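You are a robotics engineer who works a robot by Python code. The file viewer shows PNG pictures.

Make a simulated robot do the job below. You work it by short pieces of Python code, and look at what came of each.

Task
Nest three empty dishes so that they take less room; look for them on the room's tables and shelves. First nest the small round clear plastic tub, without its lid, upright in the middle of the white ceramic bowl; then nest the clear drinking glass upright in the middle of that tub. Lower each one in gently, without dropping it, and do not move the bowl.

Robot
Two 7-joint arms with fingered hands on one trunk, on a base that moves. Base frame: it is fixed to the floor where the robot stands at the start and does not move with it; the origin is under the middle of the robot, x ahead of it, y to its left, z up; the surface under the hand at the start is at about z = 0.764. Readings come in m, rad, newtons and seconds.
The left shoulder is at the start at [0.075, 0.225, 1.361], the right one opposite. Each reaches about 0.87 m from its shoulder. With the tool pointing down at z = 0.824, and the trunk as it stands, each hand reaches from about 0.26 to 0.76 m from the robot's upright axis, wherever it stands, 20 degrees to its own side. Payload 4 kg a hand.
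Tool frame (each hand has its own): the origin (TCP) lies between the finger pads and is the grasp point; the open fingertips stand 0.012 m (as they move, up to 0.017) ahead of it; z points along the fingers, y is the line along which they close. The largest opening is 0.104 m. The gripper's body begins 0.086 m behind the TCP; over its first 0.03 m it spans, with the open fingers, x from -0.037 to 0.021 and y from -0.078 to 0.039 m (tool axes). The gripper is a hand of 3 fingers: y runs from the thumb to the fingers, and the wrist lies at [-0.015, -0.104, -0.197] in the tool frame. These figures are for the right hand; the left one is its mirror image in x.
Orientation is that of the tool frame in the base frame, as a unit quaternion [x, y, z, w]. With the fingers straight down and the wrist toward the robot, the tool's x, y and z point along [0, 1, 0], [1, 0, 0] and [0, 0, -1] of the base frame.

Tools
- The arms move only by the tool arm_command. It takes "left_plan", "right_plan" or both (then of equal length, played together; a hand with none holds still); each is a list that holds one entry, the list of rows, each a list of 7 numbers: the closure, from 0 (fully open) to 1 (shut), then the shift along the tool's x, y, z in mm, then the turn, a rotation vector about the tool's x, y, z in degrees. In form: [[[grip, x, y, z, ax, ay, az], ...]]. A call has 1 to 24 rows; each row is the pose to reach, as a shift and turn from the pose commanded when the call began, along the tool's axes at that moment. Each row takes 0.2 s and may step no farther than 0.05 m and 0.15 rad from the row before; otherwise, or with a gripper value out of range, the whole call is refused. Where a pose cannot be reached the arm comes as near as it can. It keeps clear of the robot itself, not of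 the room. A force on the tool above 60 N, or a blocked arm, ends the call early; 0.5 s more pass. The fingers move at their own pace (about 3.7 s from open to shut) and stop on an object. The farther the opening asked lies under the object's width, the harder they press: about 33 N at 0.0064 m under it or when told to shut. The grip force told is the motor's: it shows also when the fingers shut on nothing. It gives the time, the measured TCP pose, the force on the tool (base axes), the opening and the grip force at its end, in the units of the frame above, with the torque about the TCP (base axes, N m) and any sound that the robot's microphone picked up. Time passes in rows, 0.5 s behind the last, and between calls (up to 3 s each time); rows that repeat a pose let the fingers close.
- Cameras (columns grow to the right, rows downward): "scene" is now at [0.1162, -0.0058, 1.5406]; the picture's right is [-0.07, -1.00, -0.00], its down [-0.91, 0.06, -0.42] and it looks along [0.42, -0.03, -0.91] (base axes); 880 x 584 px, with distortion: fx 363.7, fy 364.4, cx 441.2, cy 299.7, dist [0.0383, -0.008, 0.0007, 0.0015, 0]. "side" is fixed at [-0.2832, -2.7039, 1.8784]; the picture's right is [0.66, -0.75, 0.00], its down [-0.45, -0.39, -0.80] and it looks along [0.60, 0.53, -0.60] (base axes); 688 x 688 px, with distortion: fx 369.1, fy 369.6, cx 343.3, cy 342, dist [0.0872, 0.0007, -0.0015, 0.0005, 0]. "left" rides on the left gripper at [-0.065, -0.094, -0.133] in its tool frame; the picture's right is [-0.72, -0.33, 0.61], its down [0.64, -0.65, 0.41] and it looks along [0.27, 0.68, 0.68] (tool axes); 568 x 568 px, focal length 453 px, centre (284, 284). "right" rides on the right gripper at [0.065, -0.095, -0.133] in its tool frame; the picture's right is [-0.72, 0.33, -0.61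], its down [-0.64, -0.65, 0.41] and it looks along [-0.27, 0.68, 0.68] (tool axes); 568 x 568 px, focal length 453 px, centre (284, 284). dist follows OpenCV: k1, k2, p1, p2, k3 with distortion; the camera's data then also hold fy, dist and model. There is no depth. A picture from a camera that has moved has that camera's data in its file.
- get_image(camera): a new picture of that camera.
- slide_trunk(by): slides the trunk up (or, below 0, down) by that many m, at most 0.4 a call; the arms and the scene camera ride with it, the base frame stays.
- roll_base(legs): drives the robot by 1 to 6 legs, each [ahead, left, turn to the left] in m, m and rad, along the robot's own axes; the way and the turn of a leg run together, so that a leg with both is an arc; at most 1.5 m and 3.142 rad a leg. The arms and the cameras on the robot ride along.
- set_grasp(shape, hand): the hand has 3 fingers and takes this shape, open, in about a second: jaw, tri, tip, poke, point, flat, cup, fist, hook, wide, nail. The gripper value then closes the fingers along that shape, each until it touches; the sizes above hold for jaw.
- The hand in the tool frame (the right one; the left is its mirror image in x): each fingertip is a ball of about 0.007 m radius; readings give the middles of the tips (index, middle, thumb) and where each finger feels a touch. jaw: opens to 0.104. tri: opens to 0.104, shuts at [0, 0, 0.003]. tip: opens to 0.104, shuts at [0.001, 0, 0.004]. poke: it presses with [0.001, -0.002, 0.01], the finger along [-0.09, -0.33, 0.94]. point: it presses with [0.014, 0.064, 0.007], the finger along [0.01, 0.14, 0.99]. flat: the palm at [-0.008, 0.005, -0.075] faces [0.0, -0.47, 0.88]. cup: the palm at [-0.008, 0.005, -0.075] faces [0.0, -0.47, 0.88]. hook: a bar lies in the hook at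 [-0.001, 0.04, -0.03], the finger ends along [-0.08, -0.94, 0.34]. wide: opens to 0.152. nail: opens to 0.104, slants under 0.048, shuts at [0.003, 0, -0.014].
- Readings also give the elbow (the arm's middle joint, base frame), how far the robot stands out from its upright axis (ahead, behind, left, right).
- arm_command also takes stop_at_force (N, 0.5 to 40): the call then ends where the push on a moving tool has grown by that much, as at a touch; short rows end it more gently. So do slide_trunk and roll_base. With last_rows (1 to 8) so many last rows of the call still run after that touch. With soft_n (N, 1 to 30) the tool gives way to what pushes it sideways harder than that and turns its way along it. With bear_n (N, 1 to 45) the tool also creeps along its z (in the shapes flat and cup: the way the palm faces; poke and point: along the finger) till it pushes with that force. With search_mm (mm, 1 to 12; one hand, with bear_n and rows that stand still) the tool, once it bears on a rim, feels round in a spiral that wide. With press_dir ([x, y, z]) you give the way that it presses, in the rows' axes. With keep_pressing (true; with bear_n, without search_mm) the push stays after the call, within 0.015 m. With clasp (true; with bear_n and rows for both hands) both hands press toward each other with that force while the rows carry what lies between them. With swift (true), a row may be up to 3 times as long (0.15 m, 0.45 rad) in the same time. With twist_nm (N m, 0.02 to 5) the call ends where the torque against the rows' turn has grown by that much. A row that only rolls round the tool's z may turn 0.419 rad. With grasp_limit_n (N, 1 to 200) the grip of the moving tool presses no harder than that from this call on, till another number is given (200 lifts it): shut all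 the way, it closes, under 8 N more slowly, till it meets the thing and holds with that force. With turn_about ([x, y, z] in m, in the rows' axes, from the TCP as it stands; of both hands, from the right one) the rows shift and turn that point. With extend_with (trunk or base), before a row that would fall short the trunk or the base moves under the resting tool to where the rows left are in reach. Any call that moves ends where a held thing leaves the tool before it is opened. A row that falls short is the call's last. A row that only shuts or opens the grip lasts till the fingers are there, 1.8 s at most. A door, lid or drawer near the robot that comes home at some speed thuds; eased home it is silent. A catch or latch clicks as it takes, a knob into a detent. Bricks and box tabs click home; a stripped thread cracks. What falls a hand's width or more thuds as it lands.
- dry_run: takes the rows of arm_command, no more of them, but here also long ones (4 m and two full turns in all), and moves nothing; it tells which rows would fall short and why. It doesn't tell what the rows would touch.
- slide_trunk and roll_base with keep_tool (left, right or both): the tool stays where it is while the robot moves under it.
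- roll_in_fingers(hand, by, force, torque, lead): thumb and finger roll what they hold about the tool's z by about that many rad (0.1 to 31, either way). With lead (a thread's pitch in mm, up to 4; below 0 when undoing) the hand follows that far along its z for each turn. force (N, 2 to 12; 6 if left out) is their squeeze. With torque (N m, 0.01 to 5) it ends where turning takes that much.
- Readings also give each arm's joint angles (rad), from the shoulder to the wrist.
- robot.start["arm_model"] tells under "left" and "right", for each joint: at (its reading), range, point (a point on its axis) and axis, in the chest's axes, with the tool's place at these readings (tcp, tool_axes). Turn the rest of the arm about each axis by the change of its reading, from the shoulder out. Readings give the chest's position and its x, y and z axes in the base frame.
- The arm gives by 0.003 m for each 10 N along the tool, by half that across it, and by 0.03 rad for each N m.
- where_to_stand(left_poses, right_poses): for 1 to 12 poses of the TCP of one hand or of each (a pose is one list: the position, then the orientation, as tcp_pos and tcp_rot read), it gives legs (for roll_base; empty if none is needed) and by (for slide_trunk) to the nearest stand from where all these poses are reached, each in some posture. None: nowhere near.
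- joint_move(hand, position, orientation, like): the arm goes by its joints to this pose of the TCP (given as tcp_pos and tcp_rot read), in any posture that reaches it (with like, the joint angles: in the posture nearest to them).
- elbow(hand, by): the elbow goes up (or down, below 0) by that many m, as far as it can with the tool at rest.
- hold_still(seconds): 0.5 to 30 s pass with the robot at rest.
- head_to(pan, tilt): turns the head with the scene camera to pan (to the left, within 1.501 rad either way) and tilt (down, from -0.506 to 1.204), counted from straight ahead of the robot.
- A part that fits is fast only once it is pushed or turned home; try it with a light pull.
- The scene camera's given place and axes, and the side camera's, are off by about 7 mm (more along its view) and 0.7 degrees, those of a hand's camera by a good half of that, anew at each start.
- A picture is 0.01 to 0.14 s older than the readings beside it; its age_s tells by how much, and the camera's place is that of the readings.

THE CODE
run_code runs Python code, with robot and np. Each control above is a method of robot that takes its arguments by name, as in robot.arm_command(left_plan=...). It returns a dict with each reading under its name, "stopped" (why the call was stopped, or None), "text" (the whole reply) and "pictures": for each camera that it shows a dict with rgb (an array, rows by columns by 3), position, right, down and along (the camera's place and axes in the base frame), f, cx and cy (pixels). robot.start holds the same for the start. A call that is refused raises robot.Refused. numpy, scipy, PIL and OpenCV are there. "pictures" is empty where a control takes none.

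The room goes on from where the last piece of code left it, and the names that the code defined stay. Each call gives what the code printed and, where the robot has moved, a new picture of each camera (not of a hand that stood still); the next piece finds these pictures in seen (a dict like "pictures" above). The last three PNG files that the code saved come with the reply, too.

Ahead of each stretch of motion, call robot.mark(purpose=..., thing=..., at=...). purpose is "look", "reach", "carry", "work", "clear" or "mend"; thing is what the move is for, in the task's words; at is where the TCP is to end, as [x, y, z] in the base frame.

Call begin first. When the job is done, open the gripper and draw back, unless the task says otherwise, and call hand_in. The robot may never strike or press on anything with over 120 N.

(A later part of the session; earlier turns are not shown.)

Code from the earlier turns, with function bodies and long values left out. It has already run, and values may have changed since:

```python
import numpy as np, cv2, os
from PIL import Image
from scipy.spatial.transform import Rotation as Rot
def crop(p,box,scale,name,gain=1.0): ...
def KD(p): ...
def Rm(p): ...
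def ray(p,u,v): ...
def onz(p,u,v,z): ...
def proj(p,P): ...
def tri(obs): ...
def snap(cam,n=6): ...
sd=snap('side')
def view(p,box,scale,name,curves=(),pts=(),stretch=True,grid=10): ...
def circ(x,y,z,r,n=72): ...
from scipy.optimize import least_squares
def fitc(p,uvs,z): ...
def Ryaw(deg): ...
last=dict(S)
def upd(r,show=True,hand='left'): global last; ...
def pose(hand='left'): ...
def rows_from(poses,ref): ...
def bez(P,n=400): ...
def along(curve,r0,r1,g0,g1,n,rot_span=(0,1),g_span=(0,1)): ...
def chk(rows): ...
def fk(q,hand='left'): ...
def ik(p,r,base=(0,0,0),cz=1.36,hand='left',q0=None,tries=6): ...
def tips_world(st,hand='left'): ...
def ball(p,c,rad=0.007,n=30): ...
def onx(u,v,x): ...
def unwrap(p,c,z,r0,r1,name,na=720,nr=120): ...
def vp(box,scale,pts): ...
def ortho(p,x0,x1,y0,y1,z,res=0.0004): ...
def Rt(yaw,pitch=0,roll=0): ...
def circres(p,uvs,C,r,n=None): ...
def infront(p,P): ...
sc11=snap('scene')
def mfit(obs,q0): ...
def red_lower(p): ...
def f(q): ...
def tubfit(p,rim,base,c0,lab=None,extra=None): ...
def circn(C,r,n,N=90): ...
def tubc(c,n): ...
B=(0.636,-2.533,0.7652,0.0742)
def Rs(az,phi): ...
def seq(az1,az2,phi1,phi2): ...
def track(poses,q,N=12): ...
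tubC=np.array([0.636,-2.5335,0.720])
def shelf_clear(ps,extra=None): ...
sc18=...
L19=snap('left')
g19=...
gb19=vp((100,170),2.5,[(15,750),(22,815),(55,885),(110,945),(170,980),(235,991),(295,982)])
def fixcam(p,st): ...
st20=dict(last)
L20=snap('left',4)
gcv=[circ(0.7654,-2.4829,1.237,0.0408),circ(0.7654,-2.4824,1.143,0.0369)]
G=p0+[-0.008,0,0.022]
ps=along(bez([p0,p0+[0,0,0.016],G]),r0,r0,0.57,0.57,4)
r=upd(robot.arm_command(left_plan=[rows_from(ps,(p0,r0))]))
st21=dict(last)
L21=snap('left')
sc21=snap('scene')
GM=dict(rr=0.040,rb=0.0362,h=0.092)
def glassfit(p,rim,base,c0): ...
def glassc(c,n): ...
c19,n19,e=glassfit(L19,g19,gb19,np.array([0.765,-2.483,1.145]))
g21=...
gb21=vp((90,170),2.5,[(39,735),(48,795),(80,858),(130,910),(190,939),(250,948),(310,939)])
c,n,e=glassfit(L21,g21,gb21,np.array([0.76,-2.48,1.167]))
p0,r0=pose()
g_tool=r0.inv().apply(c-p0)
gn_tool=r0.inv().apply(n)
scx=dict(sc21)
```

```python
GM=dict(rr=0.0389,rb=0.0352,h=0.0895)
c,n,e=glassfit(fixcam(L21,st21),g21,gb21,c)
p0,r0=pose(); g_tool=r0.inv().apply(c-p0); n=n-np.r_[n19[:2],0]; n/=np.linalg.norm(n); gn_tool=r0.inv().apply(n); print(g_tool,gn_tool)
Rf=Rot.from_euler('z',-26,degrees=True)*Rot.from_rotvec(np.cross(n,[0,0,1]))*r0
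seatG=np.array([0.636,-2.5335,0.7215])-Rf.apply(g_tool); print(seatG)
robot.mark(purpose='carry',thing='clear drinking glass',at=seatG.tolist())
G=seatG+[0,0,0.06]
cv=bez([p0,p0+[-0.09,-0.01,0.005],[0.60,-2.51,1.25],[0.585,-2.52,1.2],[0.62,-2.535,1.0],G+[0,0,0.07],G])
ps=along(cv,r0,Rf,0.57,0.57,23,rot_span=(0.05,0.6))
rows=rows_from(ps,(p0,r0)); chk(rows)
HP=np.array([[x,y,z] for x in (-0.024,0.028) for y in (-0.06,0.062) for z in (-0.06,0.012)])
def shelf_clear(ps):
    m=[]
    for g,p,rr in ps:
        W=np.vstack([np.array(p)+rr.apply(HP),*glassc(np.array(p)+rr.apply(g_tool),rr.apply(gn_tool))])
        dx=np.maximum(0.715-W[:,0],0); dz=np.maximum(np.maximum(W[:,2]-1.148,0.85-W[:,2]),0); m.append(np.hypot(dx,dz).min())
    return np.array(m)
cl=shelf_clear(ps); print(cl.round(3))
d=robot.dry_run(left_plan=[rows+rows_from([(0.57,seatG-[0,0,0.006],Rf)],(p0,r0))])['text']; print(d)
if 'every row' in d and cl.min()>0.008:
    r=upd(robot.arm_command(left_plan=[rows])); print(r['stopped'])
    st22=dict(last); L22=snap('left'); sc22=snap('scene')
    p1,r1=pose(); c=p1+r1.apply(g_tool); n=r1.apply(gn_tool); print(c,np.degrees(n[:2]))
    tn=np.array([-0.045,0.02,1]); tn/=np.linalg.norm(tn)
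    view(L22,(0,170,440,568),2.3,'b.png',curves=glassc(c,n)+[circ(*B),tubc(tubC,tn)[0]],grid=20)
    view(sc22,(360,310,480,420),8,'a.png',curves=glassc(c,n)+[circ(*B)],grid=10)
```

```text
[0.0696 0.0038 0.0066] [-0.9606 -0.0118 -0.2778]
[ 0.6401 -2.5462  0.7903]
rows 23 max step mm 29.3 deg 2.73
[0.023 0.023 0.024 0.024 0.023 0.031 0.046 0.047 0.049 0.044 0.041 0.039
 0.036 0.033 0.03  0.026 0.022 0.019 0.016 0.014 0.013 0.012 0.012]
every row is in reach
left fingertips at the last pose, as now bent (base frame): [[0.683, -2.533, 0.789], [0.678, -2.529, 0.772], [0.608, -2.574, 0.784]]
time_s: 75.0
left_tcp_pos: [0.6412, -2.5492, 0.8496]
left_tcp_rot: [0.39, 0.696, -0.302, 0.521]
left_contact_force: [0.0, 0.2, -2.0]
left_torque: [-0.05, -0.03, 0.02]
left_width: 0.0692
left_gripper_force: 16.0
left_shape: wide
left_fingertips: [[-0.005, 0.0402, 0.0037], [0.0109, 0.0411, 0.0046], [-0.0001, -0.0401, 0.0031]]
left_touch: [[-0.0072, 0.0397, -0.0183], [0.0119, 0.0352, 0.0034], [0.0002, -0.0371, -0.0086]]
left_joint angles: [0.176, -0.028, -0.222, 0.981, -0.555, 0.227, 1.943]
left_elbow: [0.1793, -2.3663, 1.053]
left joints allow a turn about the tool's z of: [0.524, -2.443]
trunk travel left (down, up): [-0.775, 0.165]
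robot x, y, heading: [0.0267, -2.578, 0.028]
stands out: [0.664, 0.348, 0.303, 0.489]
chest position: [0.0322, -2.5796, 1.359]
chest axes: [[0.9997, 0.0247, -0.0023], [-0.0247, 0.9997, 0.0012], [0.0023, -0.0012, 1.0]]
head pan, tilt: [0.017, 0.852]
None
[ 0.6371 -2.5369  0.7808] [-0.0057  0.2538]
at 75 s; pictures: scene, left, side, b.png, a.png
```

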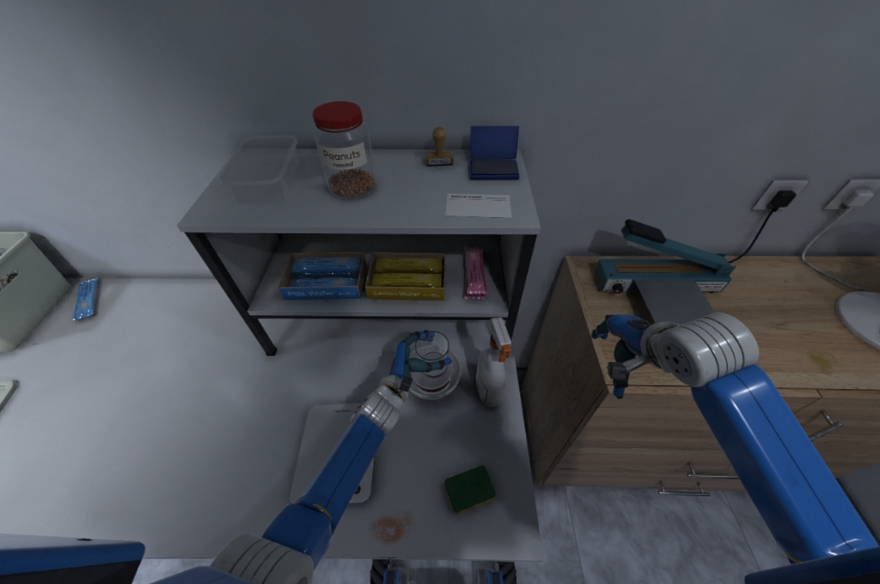

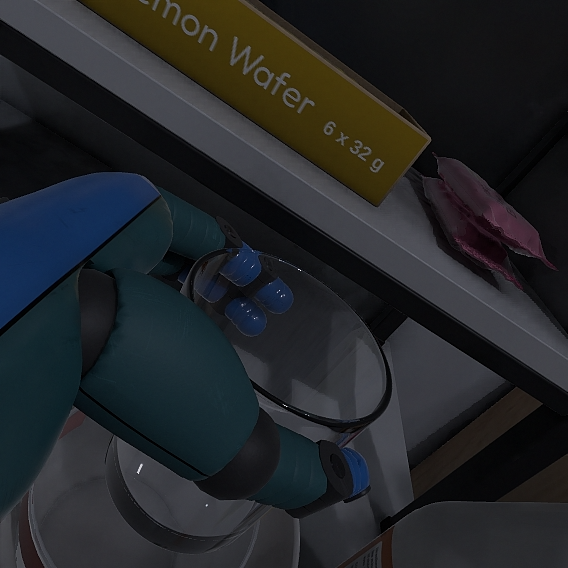

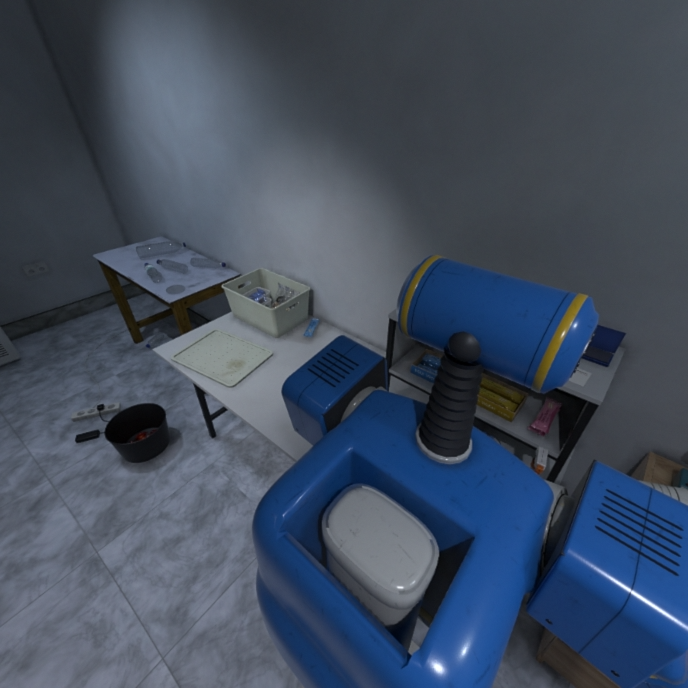

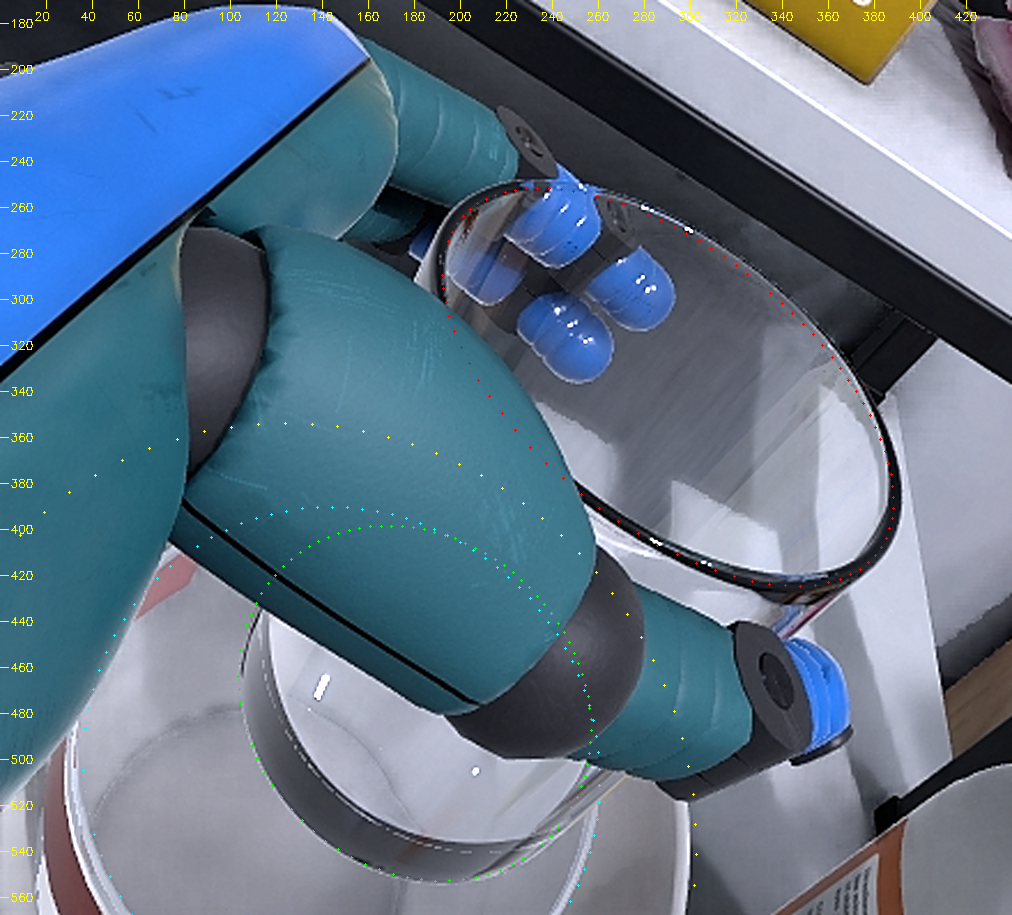

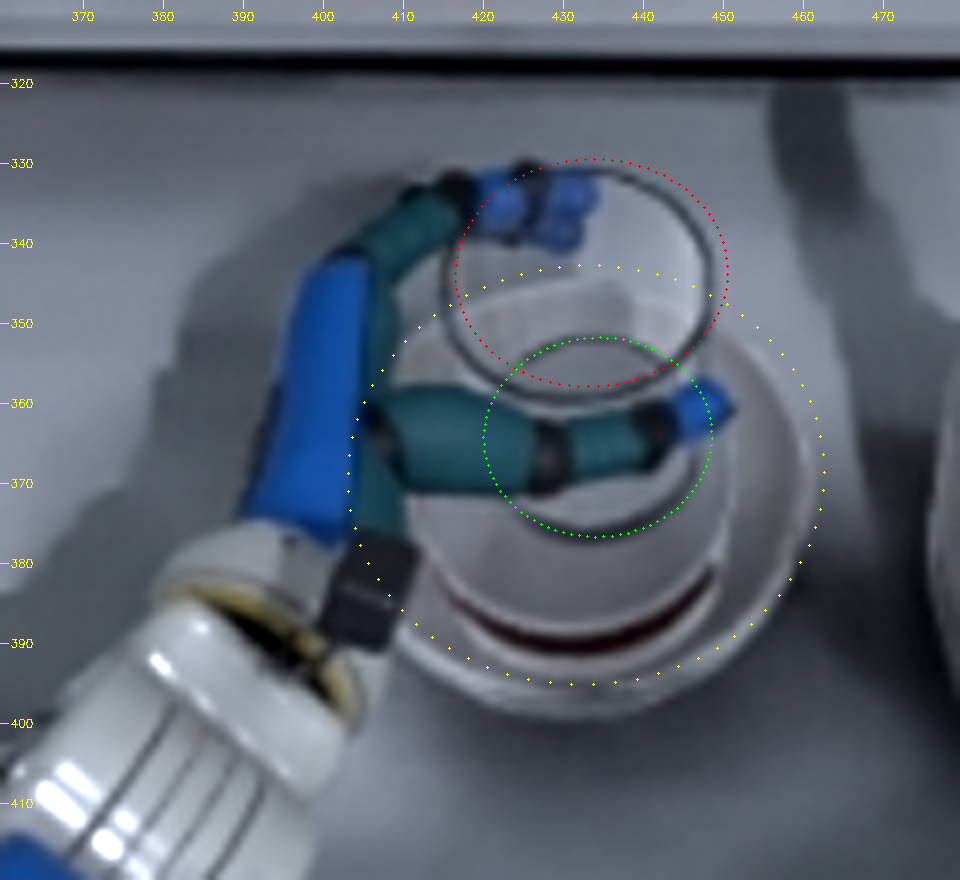

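```python
g22=vp((0,170),2.3,[(441,290),(442,248),(460,210),(495,188),(590,190),(645,207),(690,230),(770,284),(835,352),(877,420),(897,490),(885,552),(848,580),(790,585),(706,563),(656,542),(600,508)])
gb22=vp((0,170),2.3,[(241,685),(249,742),(278,800),(325,848),(380,875),(435,884),(495,875)])
c,n,e=glassfit(L22,g22,gb22,c); print('glass',c,np.degrees(n[:2]),e,'rim',c+n*GM['h'])
t22=vp((0,170),2.3,[(72,745),(70,785),(78,835),(98,880),(120,910),(590,820),(581,865),(565,905),(168,555)])
for z in (0.762,0.766,0.77): print('tub rim',z,fitc(L22,t22,z))
f22=vp((0,170),2.3,[(96,810),(115,765),(160,727),(215,708),(408,850),(410,900)])
for z in (0.705,0.71): print('bowl floor',z,fitc(L22,f22,z))
# head camera: everything relative to the bowl's rim
bS=vp((385,330),10,[(175,400),(195,310),(260,225),(360,170),(470,153),(580,170),(680,230),(745,320),(761,400),(740,500),(670,595),(580,648),(470,665),(350,655),(250,595),(192,500)])
cbS,_=fitc(sc18,bS,0.7652); print('bowl scene',cbS)
tS=vp((385,330),10,[(330,265),(400,220),(470,208),(550,222),(620,272),(660,350),(663,420),(640,490),(560,560),(470,580),(380,558),(300,480),(273,400)])
print('tub rim scene',fitc(sc18,tS,0.766))
gS=vp((360,310),8,[(444,285),(460,230),(580,167),(650,185),(697,232),(710,285),(690,345),(640,385),(575,400),(510,385),(462,345)])
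print('glass rim scene',fitc(sc22,gS,(c+n*GM['h'])[2]), 'bowl in this picture',fitc(sc22,vp((360,310),8,[(806,480),(790,560),(735,635),(660,680),(575,696),(480,683),(410,640),(790,410),(745,348)]),0.7652))
print(last['left_tcp_pos'],G)
```

```text
glass [ 0.6355 -2.5369  0.7825] [-0.1106  0.6076] 0.6539344888546903 rim [ 0.6353 -2.5359  0.872 ]
tub rim 0.762 (array([ 0.6359, -2.5318,  0.0515]), 0.00024)
tub rim 0.766 (array([ 0.6332, -2.5312,  0.0504]), 0.00023)
tub rim 0.77 (array([ 0.6304, -2.5305,  0.0493]), 0.00023)
bowl floor 0.705 (array([ 0.6359, -2.5311,  0.0362]), 0.00064)
bowl floor 0.71 (array([ 0.6333, -2.5305,  0.0355]), 0.00063)
bowl scene [ 0.6305 -2.529   0.073 ]
tub rim scene (array([ 0.6331, -2.5298,  0.0508]), 0.0015)
glass rim scene (array([ 0.6319, -2.5328,  0.0386]), 0.00061) bowl in this picture (array([ 0.6304, -2.5291,  0.0726]), 0.00022)
[0.6412, -2.5492, 0.8496] [ 0.6401 -2.5462  0.8503]
at 75 s; pictures: none, as the robot has not moved
```

```python
p0,r0=pose()
dxy=np.array([-0.0008,0.0043,0])
robot.mark(purpose='carry',thing='clear drinking glass',at=(p0+dxy-[0,0,0.061]).tolist())
dz=[4,10,18,28,38,46,51,54]+list(np.arange(55.5,68.6,1.0))
ps=[(0.57,p0+dxy*min(1,(i+1)/2.5)-[0,0,z/1000],r0) for i,z in enumerate(dz)]
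rows=rows_from(ps,(p0,r0)); chk(rows)
d=robot.dry_run(left_plan=[rows])['text']; print(d)
if 'every row' in d:
    r=upd(robot.arm_command(left_plan=[rows],stop_at_force=2.0)); print(r['stopped'])
    st23=dict(last); L23=snap('left'); sc23=snap('scene')
    p1,r1=pose(); c=p1+r1.apply(g_tool); n=r1.apply(gn_tool); print(c,np.degrees(n[:2]),p1-p0)
    view(L23,(0,170,440,568),2.3,'b.png',curves=glassc(c,n)+[circ(*B),tubc(tubC,tn)[0]],grid=20)
    view(sc23,(360,310,480,420),8,'a.png',grid=10)
```

```text
rows 22 max step mm 10.0 deg 0.0
every row is in reach
left fingertips at the last pose, as now bent (base frame): [[0.678, -2.529, 0.785], [0.676, -2.525, 0.77], [0.608, -2.568, 0.782]]
time_s: 79.0
left_tcp_pos: [0.6402, -2.5448, 0.7922]
left_tcp_rot: [0.39, 0.696, -0.302, 0.521]
left_contact_force: [-0.8, -0.1, -1.6]
left_torque: [-0.04, -0.02, -0.01]
left_width: 0.0705
left_gripper_force: 15.8
left_shape: wide
left_fingertips: [[-0.0057, 0.0404, 0.0047], [0.0109, 0.0411, 0.0046], [-0.0001, -0.0401, 0.0031]]
left_touch: [[-0.0074, 0.0407, -0.018], [0.0106, 0.0345, 0.0027], [-0.0005, -0.037, -0.0088]]
left_joint angles: [0.393, -0.04, -0.251, 0.447, -0.094, 0.534, 1.56]
left_elbow: [0.243, -2.3804, 1.0769]
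left joints allow a turn about the tool's z of: [0.0, -1.92]
trunk travel left (down, up): [-0.776, 0.164]
robot x, y, heading: [0.0267, -2.578, 0.028]
stands out: [0.663, 0.348, 0.303, 0.489]
chest position: [0.0319, -2.5793, 1.3589]
chest axes: [[0.9997, 0.0247, -0.002], [-0.0247, 0.9997, 0.001], [0.002, -0.0009, 1.0]]
head pan, tilt: [0.017, 0.852]
stopped in row 14 (left hand): the force on the tool changed by as much as was asked; the commanded pose now lies on the row's line, as far along as the tool got
stopped in row 14 (left hand): the force on the tool changed by as much as was asked; the commanded pose now lies on the row's line, as far along as the tool got
[ 0.6361 -2.5325  0.7234] [-0.0057  0.2538] [-0.001   0.0044 -0.0574]
at 79 s; pictures: scene, left, side, b.png, a.png
```

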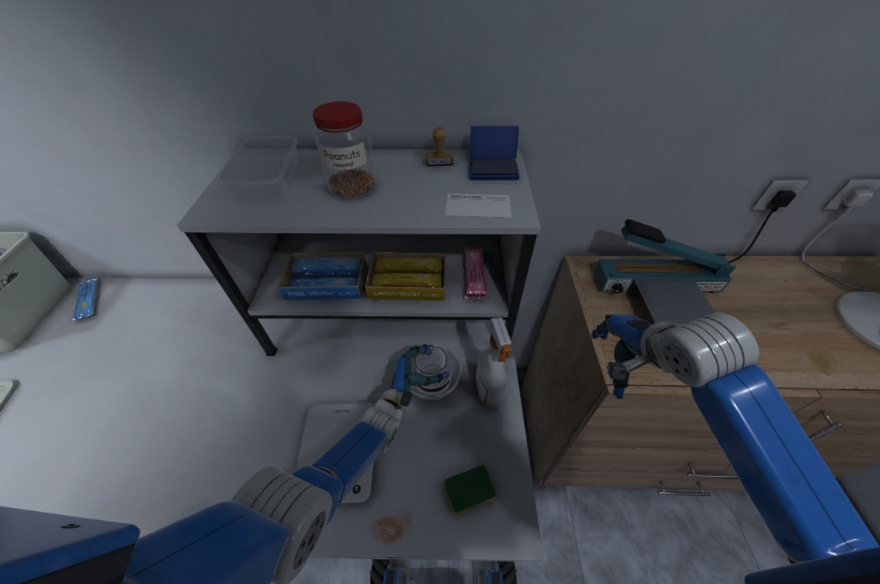

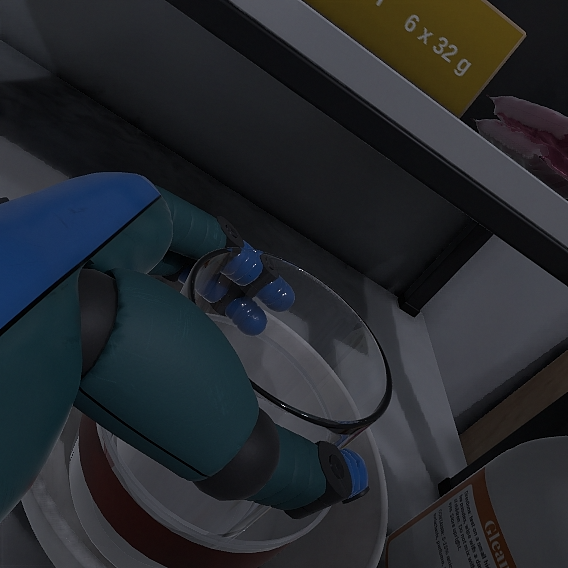

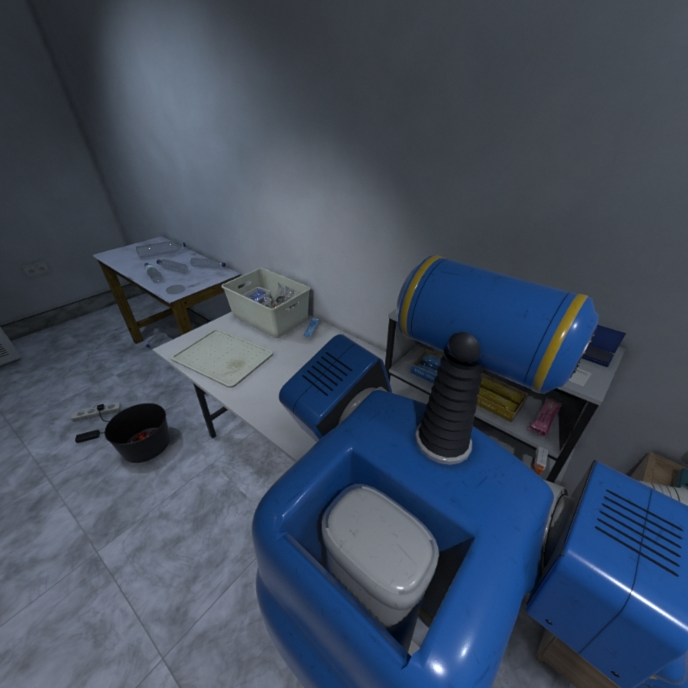

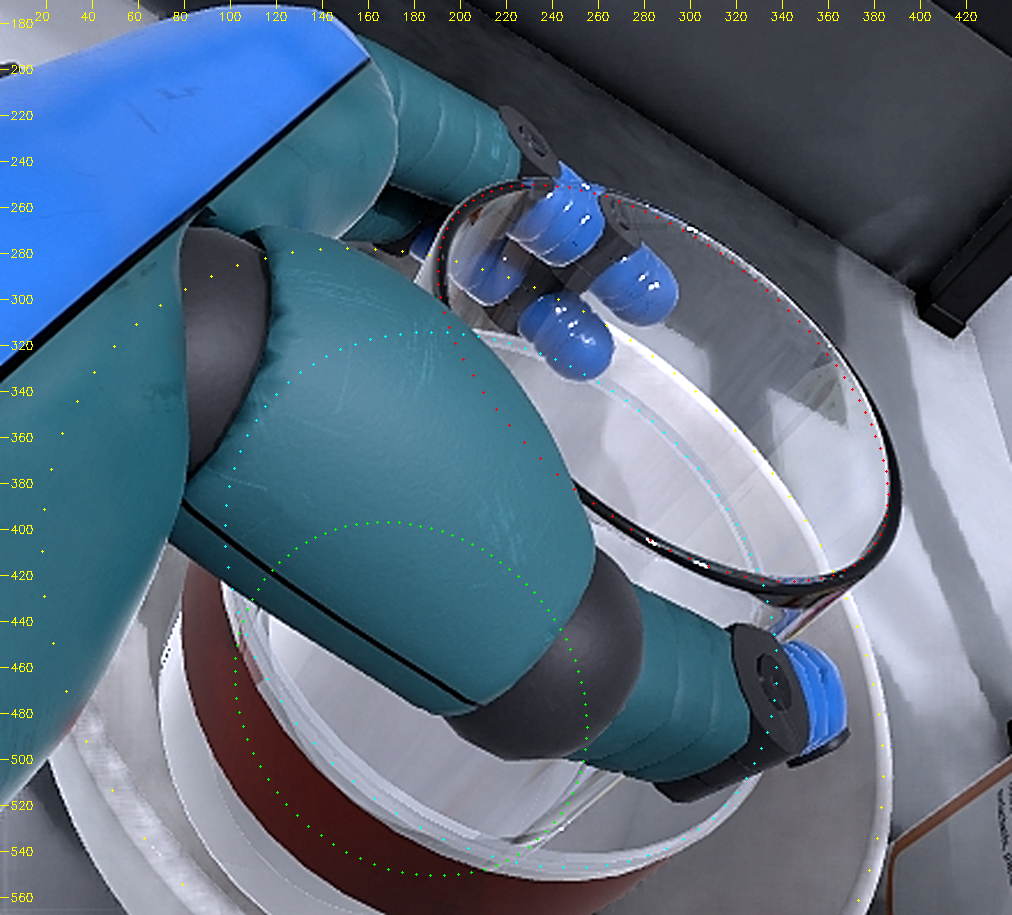

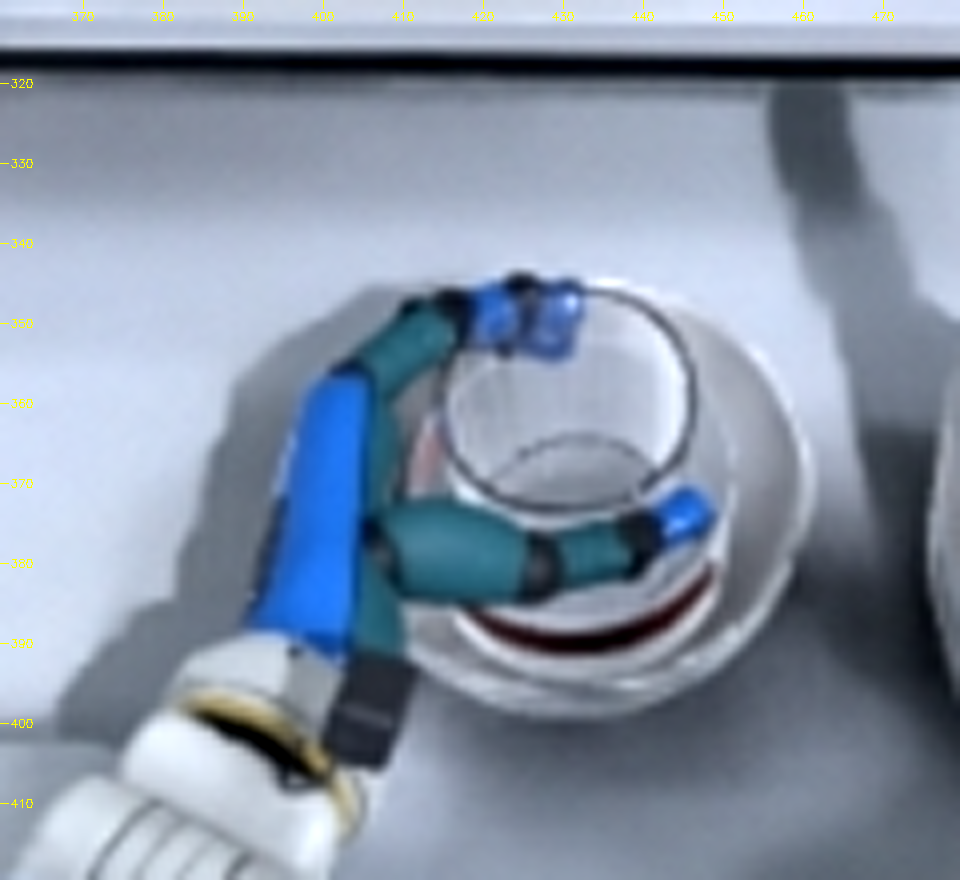

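```python
p0,r0=pose()
rows=rows_from([(0.57,p0-[0,0,z],r0) for z in (0.0008,0.0015,0.0015)],(p0,r0))
r=upd(robot.arm_command(left_plan=[rows])); print(r['stopped'])
st24=dict(last); L24=snap('left'); sc24=snap('scene')
p1,r1=pose(); c=p1+r1.apply(g_tool); n=r1.apply(gn_tool); print(c,np.degrees(n[:2]),p1-p0)
view(L24,(0,170,440,568),2.3,'b.png',curves=glassc(c,n)+[circ(*B),tubc(tubC,tn)[0]],grid=20)
view(sc24,(360,310,480,420),8,'a.png',grid=10)
```

```text
time_s: 79.8
left_tcp_pos: [0.6401, -2.5453, 0.7918]
left_tcp_rot: [0.39, 0.696, -0.302, 0.522]
left_contact_force: [-0.4, 0.8, 1.4]
left_torque: [0.05, -0.09, 0.03]
left_width: 0.0705
left_gripper_force: 15.8
left_shape: wide
left_fingertips: [[-0.0057, 0.0404, 0.0047], [0.0109, 0.0411, 0.0046], [-0.0001, -0.0401, 0.0031]]
left_touch: [[-0.0082, 0.0394, -0.0174], [0.011, 0.0353, 0.0035], [0.0001, -0.0359, -0.0079]]
left_joint angles: [0.403, -0.044, -0.246, 0.426, -0.093, 0.546, 1.555]
left_elbow: [0.2453, -2.3796, 1.079]
left joints allow a turn about the tool's z of: [0.0, -1.92]
trunk travel left (down, up): [-0.776, 0.164]
robot x, y, heading: [0.0267, -2.578, 0.028]
stands out: [0.663, 0.348, 0.303, 0.489]
chest position: [0.0318, -2.5788, 1.3598]
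chest axes: [[0.9997, 0.0248, -0.0017], [-0.0248, 0.9997, 0.001], [0.0017, -0.0009, 1.0]]
head pan, tilt: [0.017, 0.852]
None
[ 0.6361 -2.533   0.7229] [-0.0857  0.2985] [-0.0001 -0.0005 -0.0004]
at 80 s; pictures: scene, side, b.png, a.png
```

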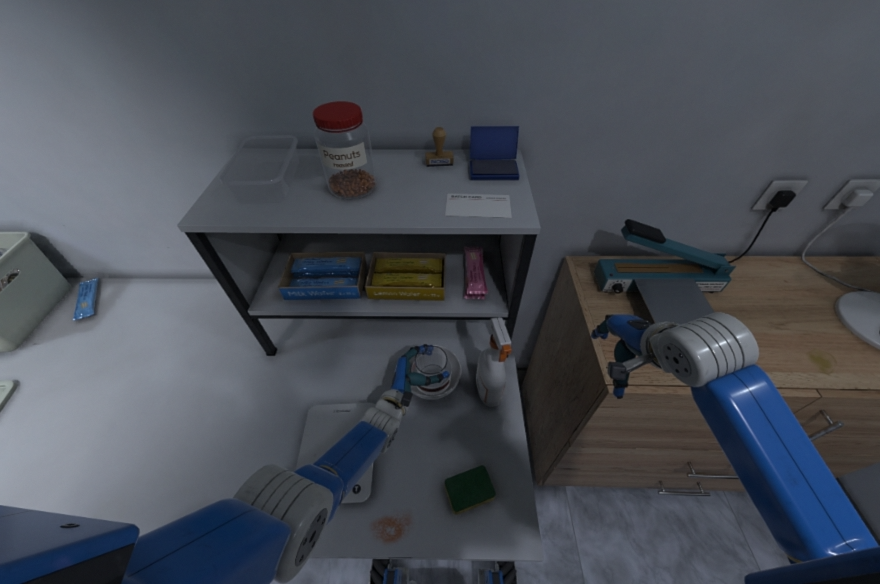

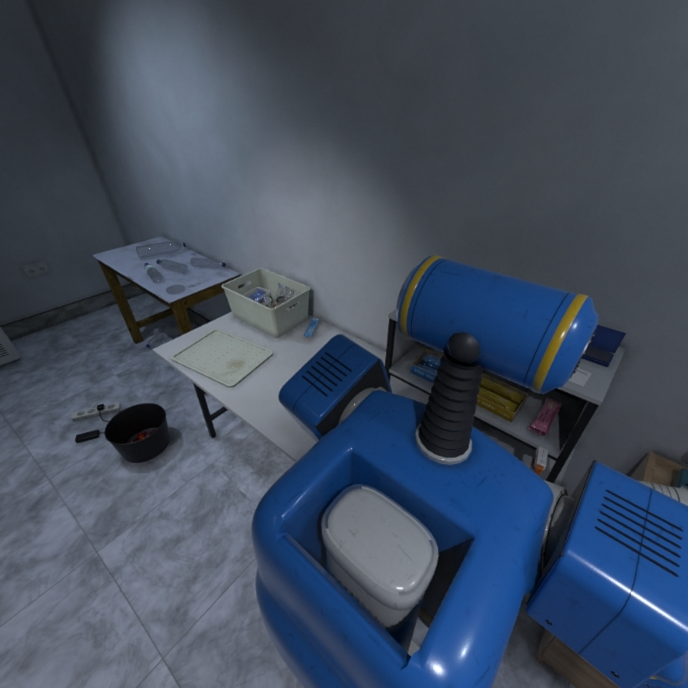

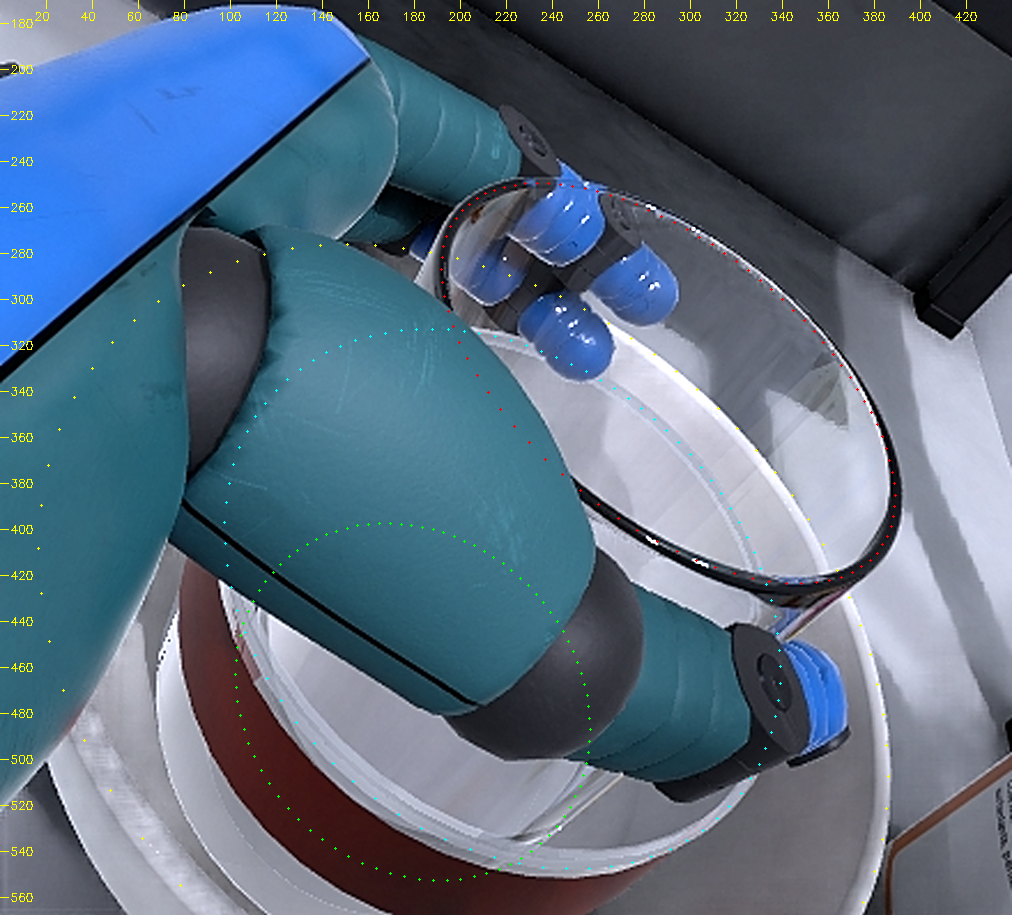

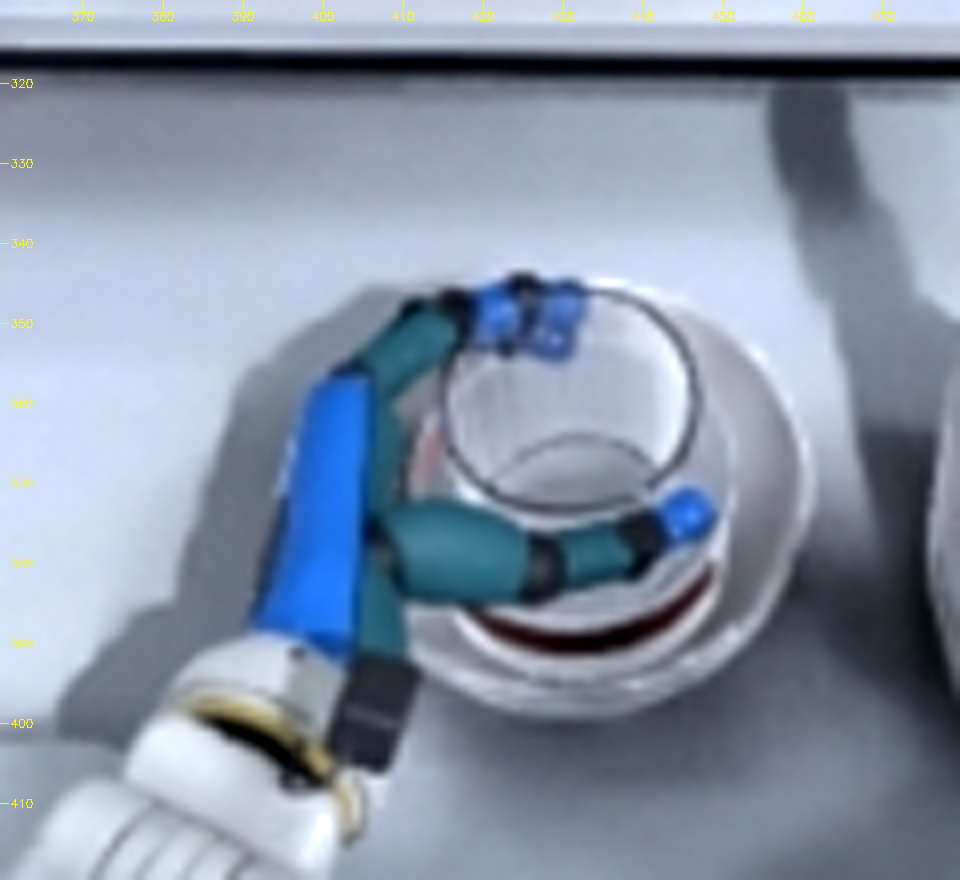

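```python
p0,r0=pose()
yv=r0.apply([0,1,0]); bk=-r0.apply([0,0,1]); bk[2]=0; bk/=np.linalg.norm(bk); up=np.array([0,0,1.])
E=np.array([0.475,-2.42,0.875])
robot.mark(purpose='clear',thing='clear drinking glass',at=E.tolist())
a=p0+0.003*yv+0.005*up
ps=[(0.42,p0,r0),(0.36,p0+0.001*yv+0.0015*up,r0),(0.32,p0+0.002*yv+0.003*up,r0),(0.29,a,r0)]
ps+=along(bez([a,a+0.03*bk+0.025*up,a+0.09*bk+0.06*up,E]),r0,r0,0.29,0.28,12)
rows=rows_from(ps,(p0,r0)); chk(rows)
d=robot.dry_run(left_plan=[rows])['text']; print(d)
if 'every row' in d:
    r=upd(robot.arm_command(left_plan=[rows])); print(r['stopped'])
    st25=dict(last); L25=snap('left'); sc25=snap('scene')
    mod=glassc(np.array([0.636,-2.533,0.7225]),up)+[circ(*B),tubc(tubC,up)[0]]
    view(L25,(250,230,510,490),3.8,'b.png',curves=mod,grid=20)
    view(sc25,(385,330,480,410),10,'a.png',grid=10,pts=bS)
```

```text
rows 16 max step mm 25.2 deg 0.0
every row is in reach
left fingertips at the last pose, as now bent (base frame): [[0.514, -2.405, 0.878], [0.511, -2.4, 0.862], [0.443, -2.443, 0.874]]
time_s: 84.6
left_tcp_pos: [0.4756, -2.4217, 0.8738]
left_tcp_rot: [0.391, 0.696, -0.302, 0.521]
left_contact_force: [-0.2, -0.7, -0.2]
left_torque: [-0.02, 0.0, -0.01]
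left_width: 0.1071
left_gripper_force: 0.0
left_shape: wide
left_fingertips: [[-0.006, 0.0572, 0.0033], [0.0112, 0.0611, 0.0028], [-0.0006, -0.0623, 0.0]]
left_joint angles: [-0.3, 0.438, -0.422, 1.593, 0.01, 0.199, 1.679]
left_elbow: [0.0156, -2.2298, 1.0747]
left joints allow a turn about the tool's z of: [6.283, -3.316]
trunk travel left (down, up): [-0.776, 0.164]
robot x, y, heading: [0.0267, -2.578, 0.028]
stands out: [0.56, 0.348, 0.42, 0.488]
chest position: [0.0311, -2.579, 1.3595]
chest axes: [[0.9997, 0.0248, -0.0011], [-0.0248, 0.9997, 0.0003], [0.0011, -0.0002, 1.0]]
head pan, tilt: [0.017, 0.852]
None
at 85 s; pictures: scene, left, side, b.png, a.png
```

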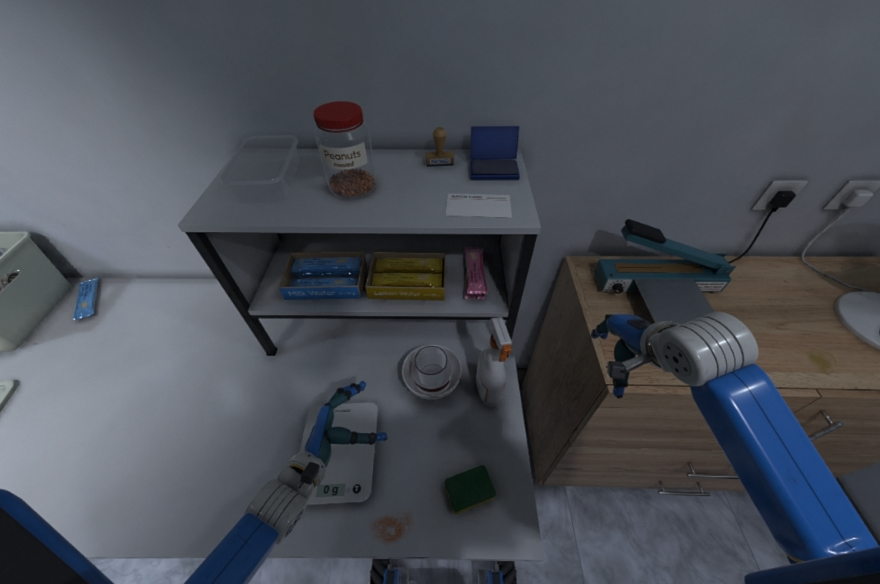

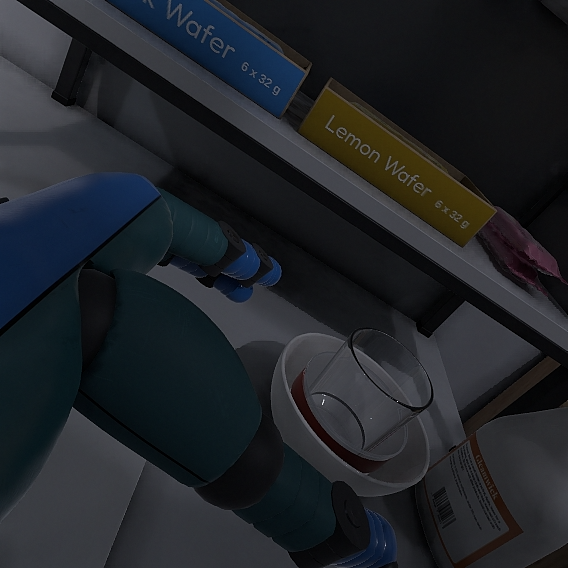

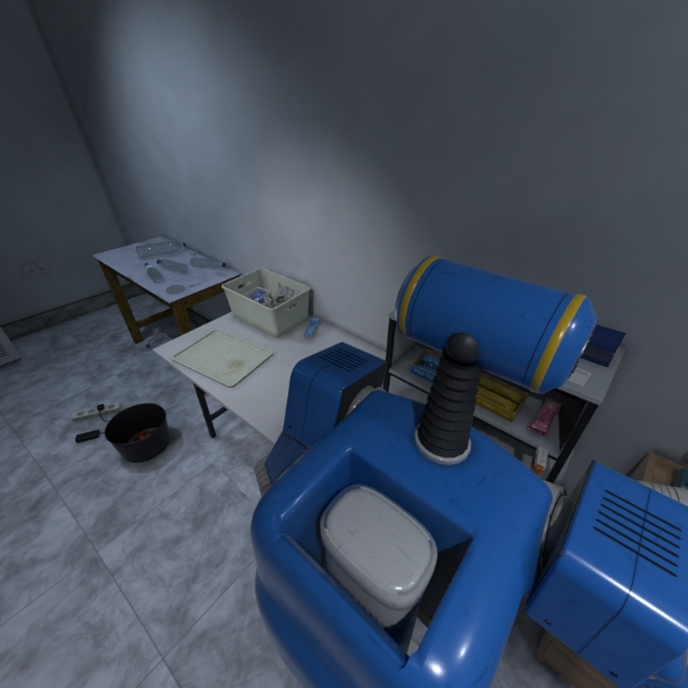

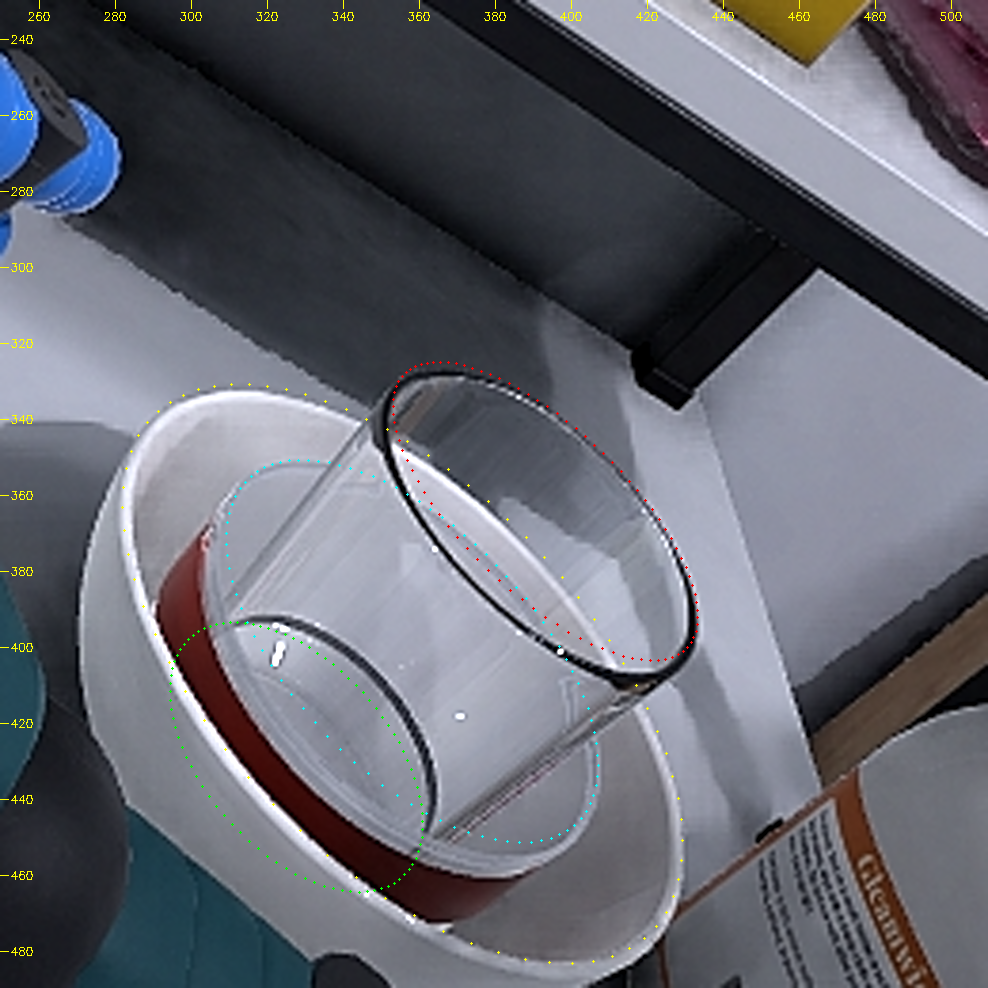

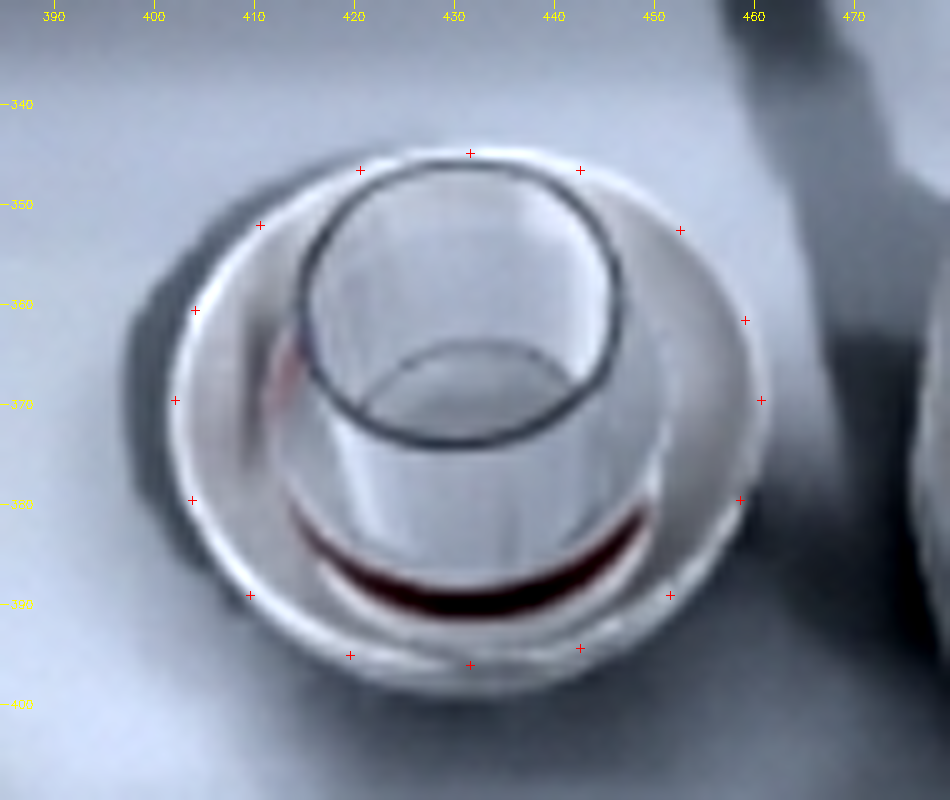

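```python
gL=vp((250,230),3.8,[(386,430),(394,392),(425,374),(470,377),(520,397),(585,442),(650,515),(685,575),(694,620),(680,662),(640,678),(600,671),(560,651),(520,632),(470,588),(435,549),(400,487)])
tL=vp((250,230),3.8,[(208,560),(216,510),(250,473),(305,462),(222,635),(262,710),(320,780),(390,836),(460,864),(510,866),(560,845),(590,795)])
bL=vp((250,230),3.8,[(127,500),(140,440),(180,403),(240,394),(310,405),(140,580),(190,690),(270,800),(370,895),(470,950),(550,967),(620,950),(665,895),(677,830),(662,750),(480,503),(560,590)])
gS=vp((385,330),10,[(302,305),(322,235),(380,180),(460,162),(540,178),(598,230),(617,295),(597,368),(540,422),(455,446),(370,424),(317,365)])
def tiltfit(obs,C,r):
    def f(d):
        n=np.array([d[3]*20,d[4]*20,1]);n/=np.linalg.norm(n)
        return np.concatenate([circres(p,uv,C+d[:3],r+d[5],n) for p,uv in obs]+[[d[5]*3000]])
    s=least_squares(f,np.zeros(6),x_scale=0.001,jac='3-point'); return (C+s.x[:3]).round(4),np.degrees(s.x[3:5]*20).round(1),round(r+s.x[5],4),s.fun.std().round(2)
print('bowl',tiltfit([(L25,bL)],np.array(B[:3]),0.0738))
print('tub',tiltfit([(L25,tL)],np.array(B[:3]),0.0503))
print('glass',tiltfit([(L25,gL)],np.array([0.636,-2.533,0.812]),0.0389))
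print('scene: glass rim',fitc(sc25,gS,0.812),'bowl',fitc(sc25,bS,0.7652))
sdE=snap('side',3)
Image.fromarray(np.clip(np.hstack([sd['rgb'][220:480,60:340],sdE['rgb'][220:480,60:340]])*1.4,0,255).astype(np.uint8)).resize((1400,650),Image.BICUBIC).save('a.png')
Image.fromarray(np.clip(np.hstack([sc11['rgb'][90:560,170:560],sc25['rgb'][90:560,170:560]])*1.7,0,255).astype(np.uint8)).resize((1326,799),Image.BICUBIC).save('b.png')
```

```text
bowl (array([ 0.6377, -2.5348,  0.7625]), array([ 0. , -0.6]), np.float64(0.0738), np.float64(0.72))
tub (array([ 0.6321, -2.5315,  0.765 ]), array([-4. ,  0.7]), np.float64(0.0503), np.float64(0.27))
glass (array([ 0.6353, -2.534 ,  0.8089]), array([-2.8,  1.6]), np.float64(0.0389), np.float64(0.3))
scene: glass rim (array([ 0.6295, -2.528 ,  0.0386]), 0.00068) bowl (array([ 0.6304, -2.5286,  0.0731]), 0.00062)
at 85 s; pictures: a.png, b.png
```

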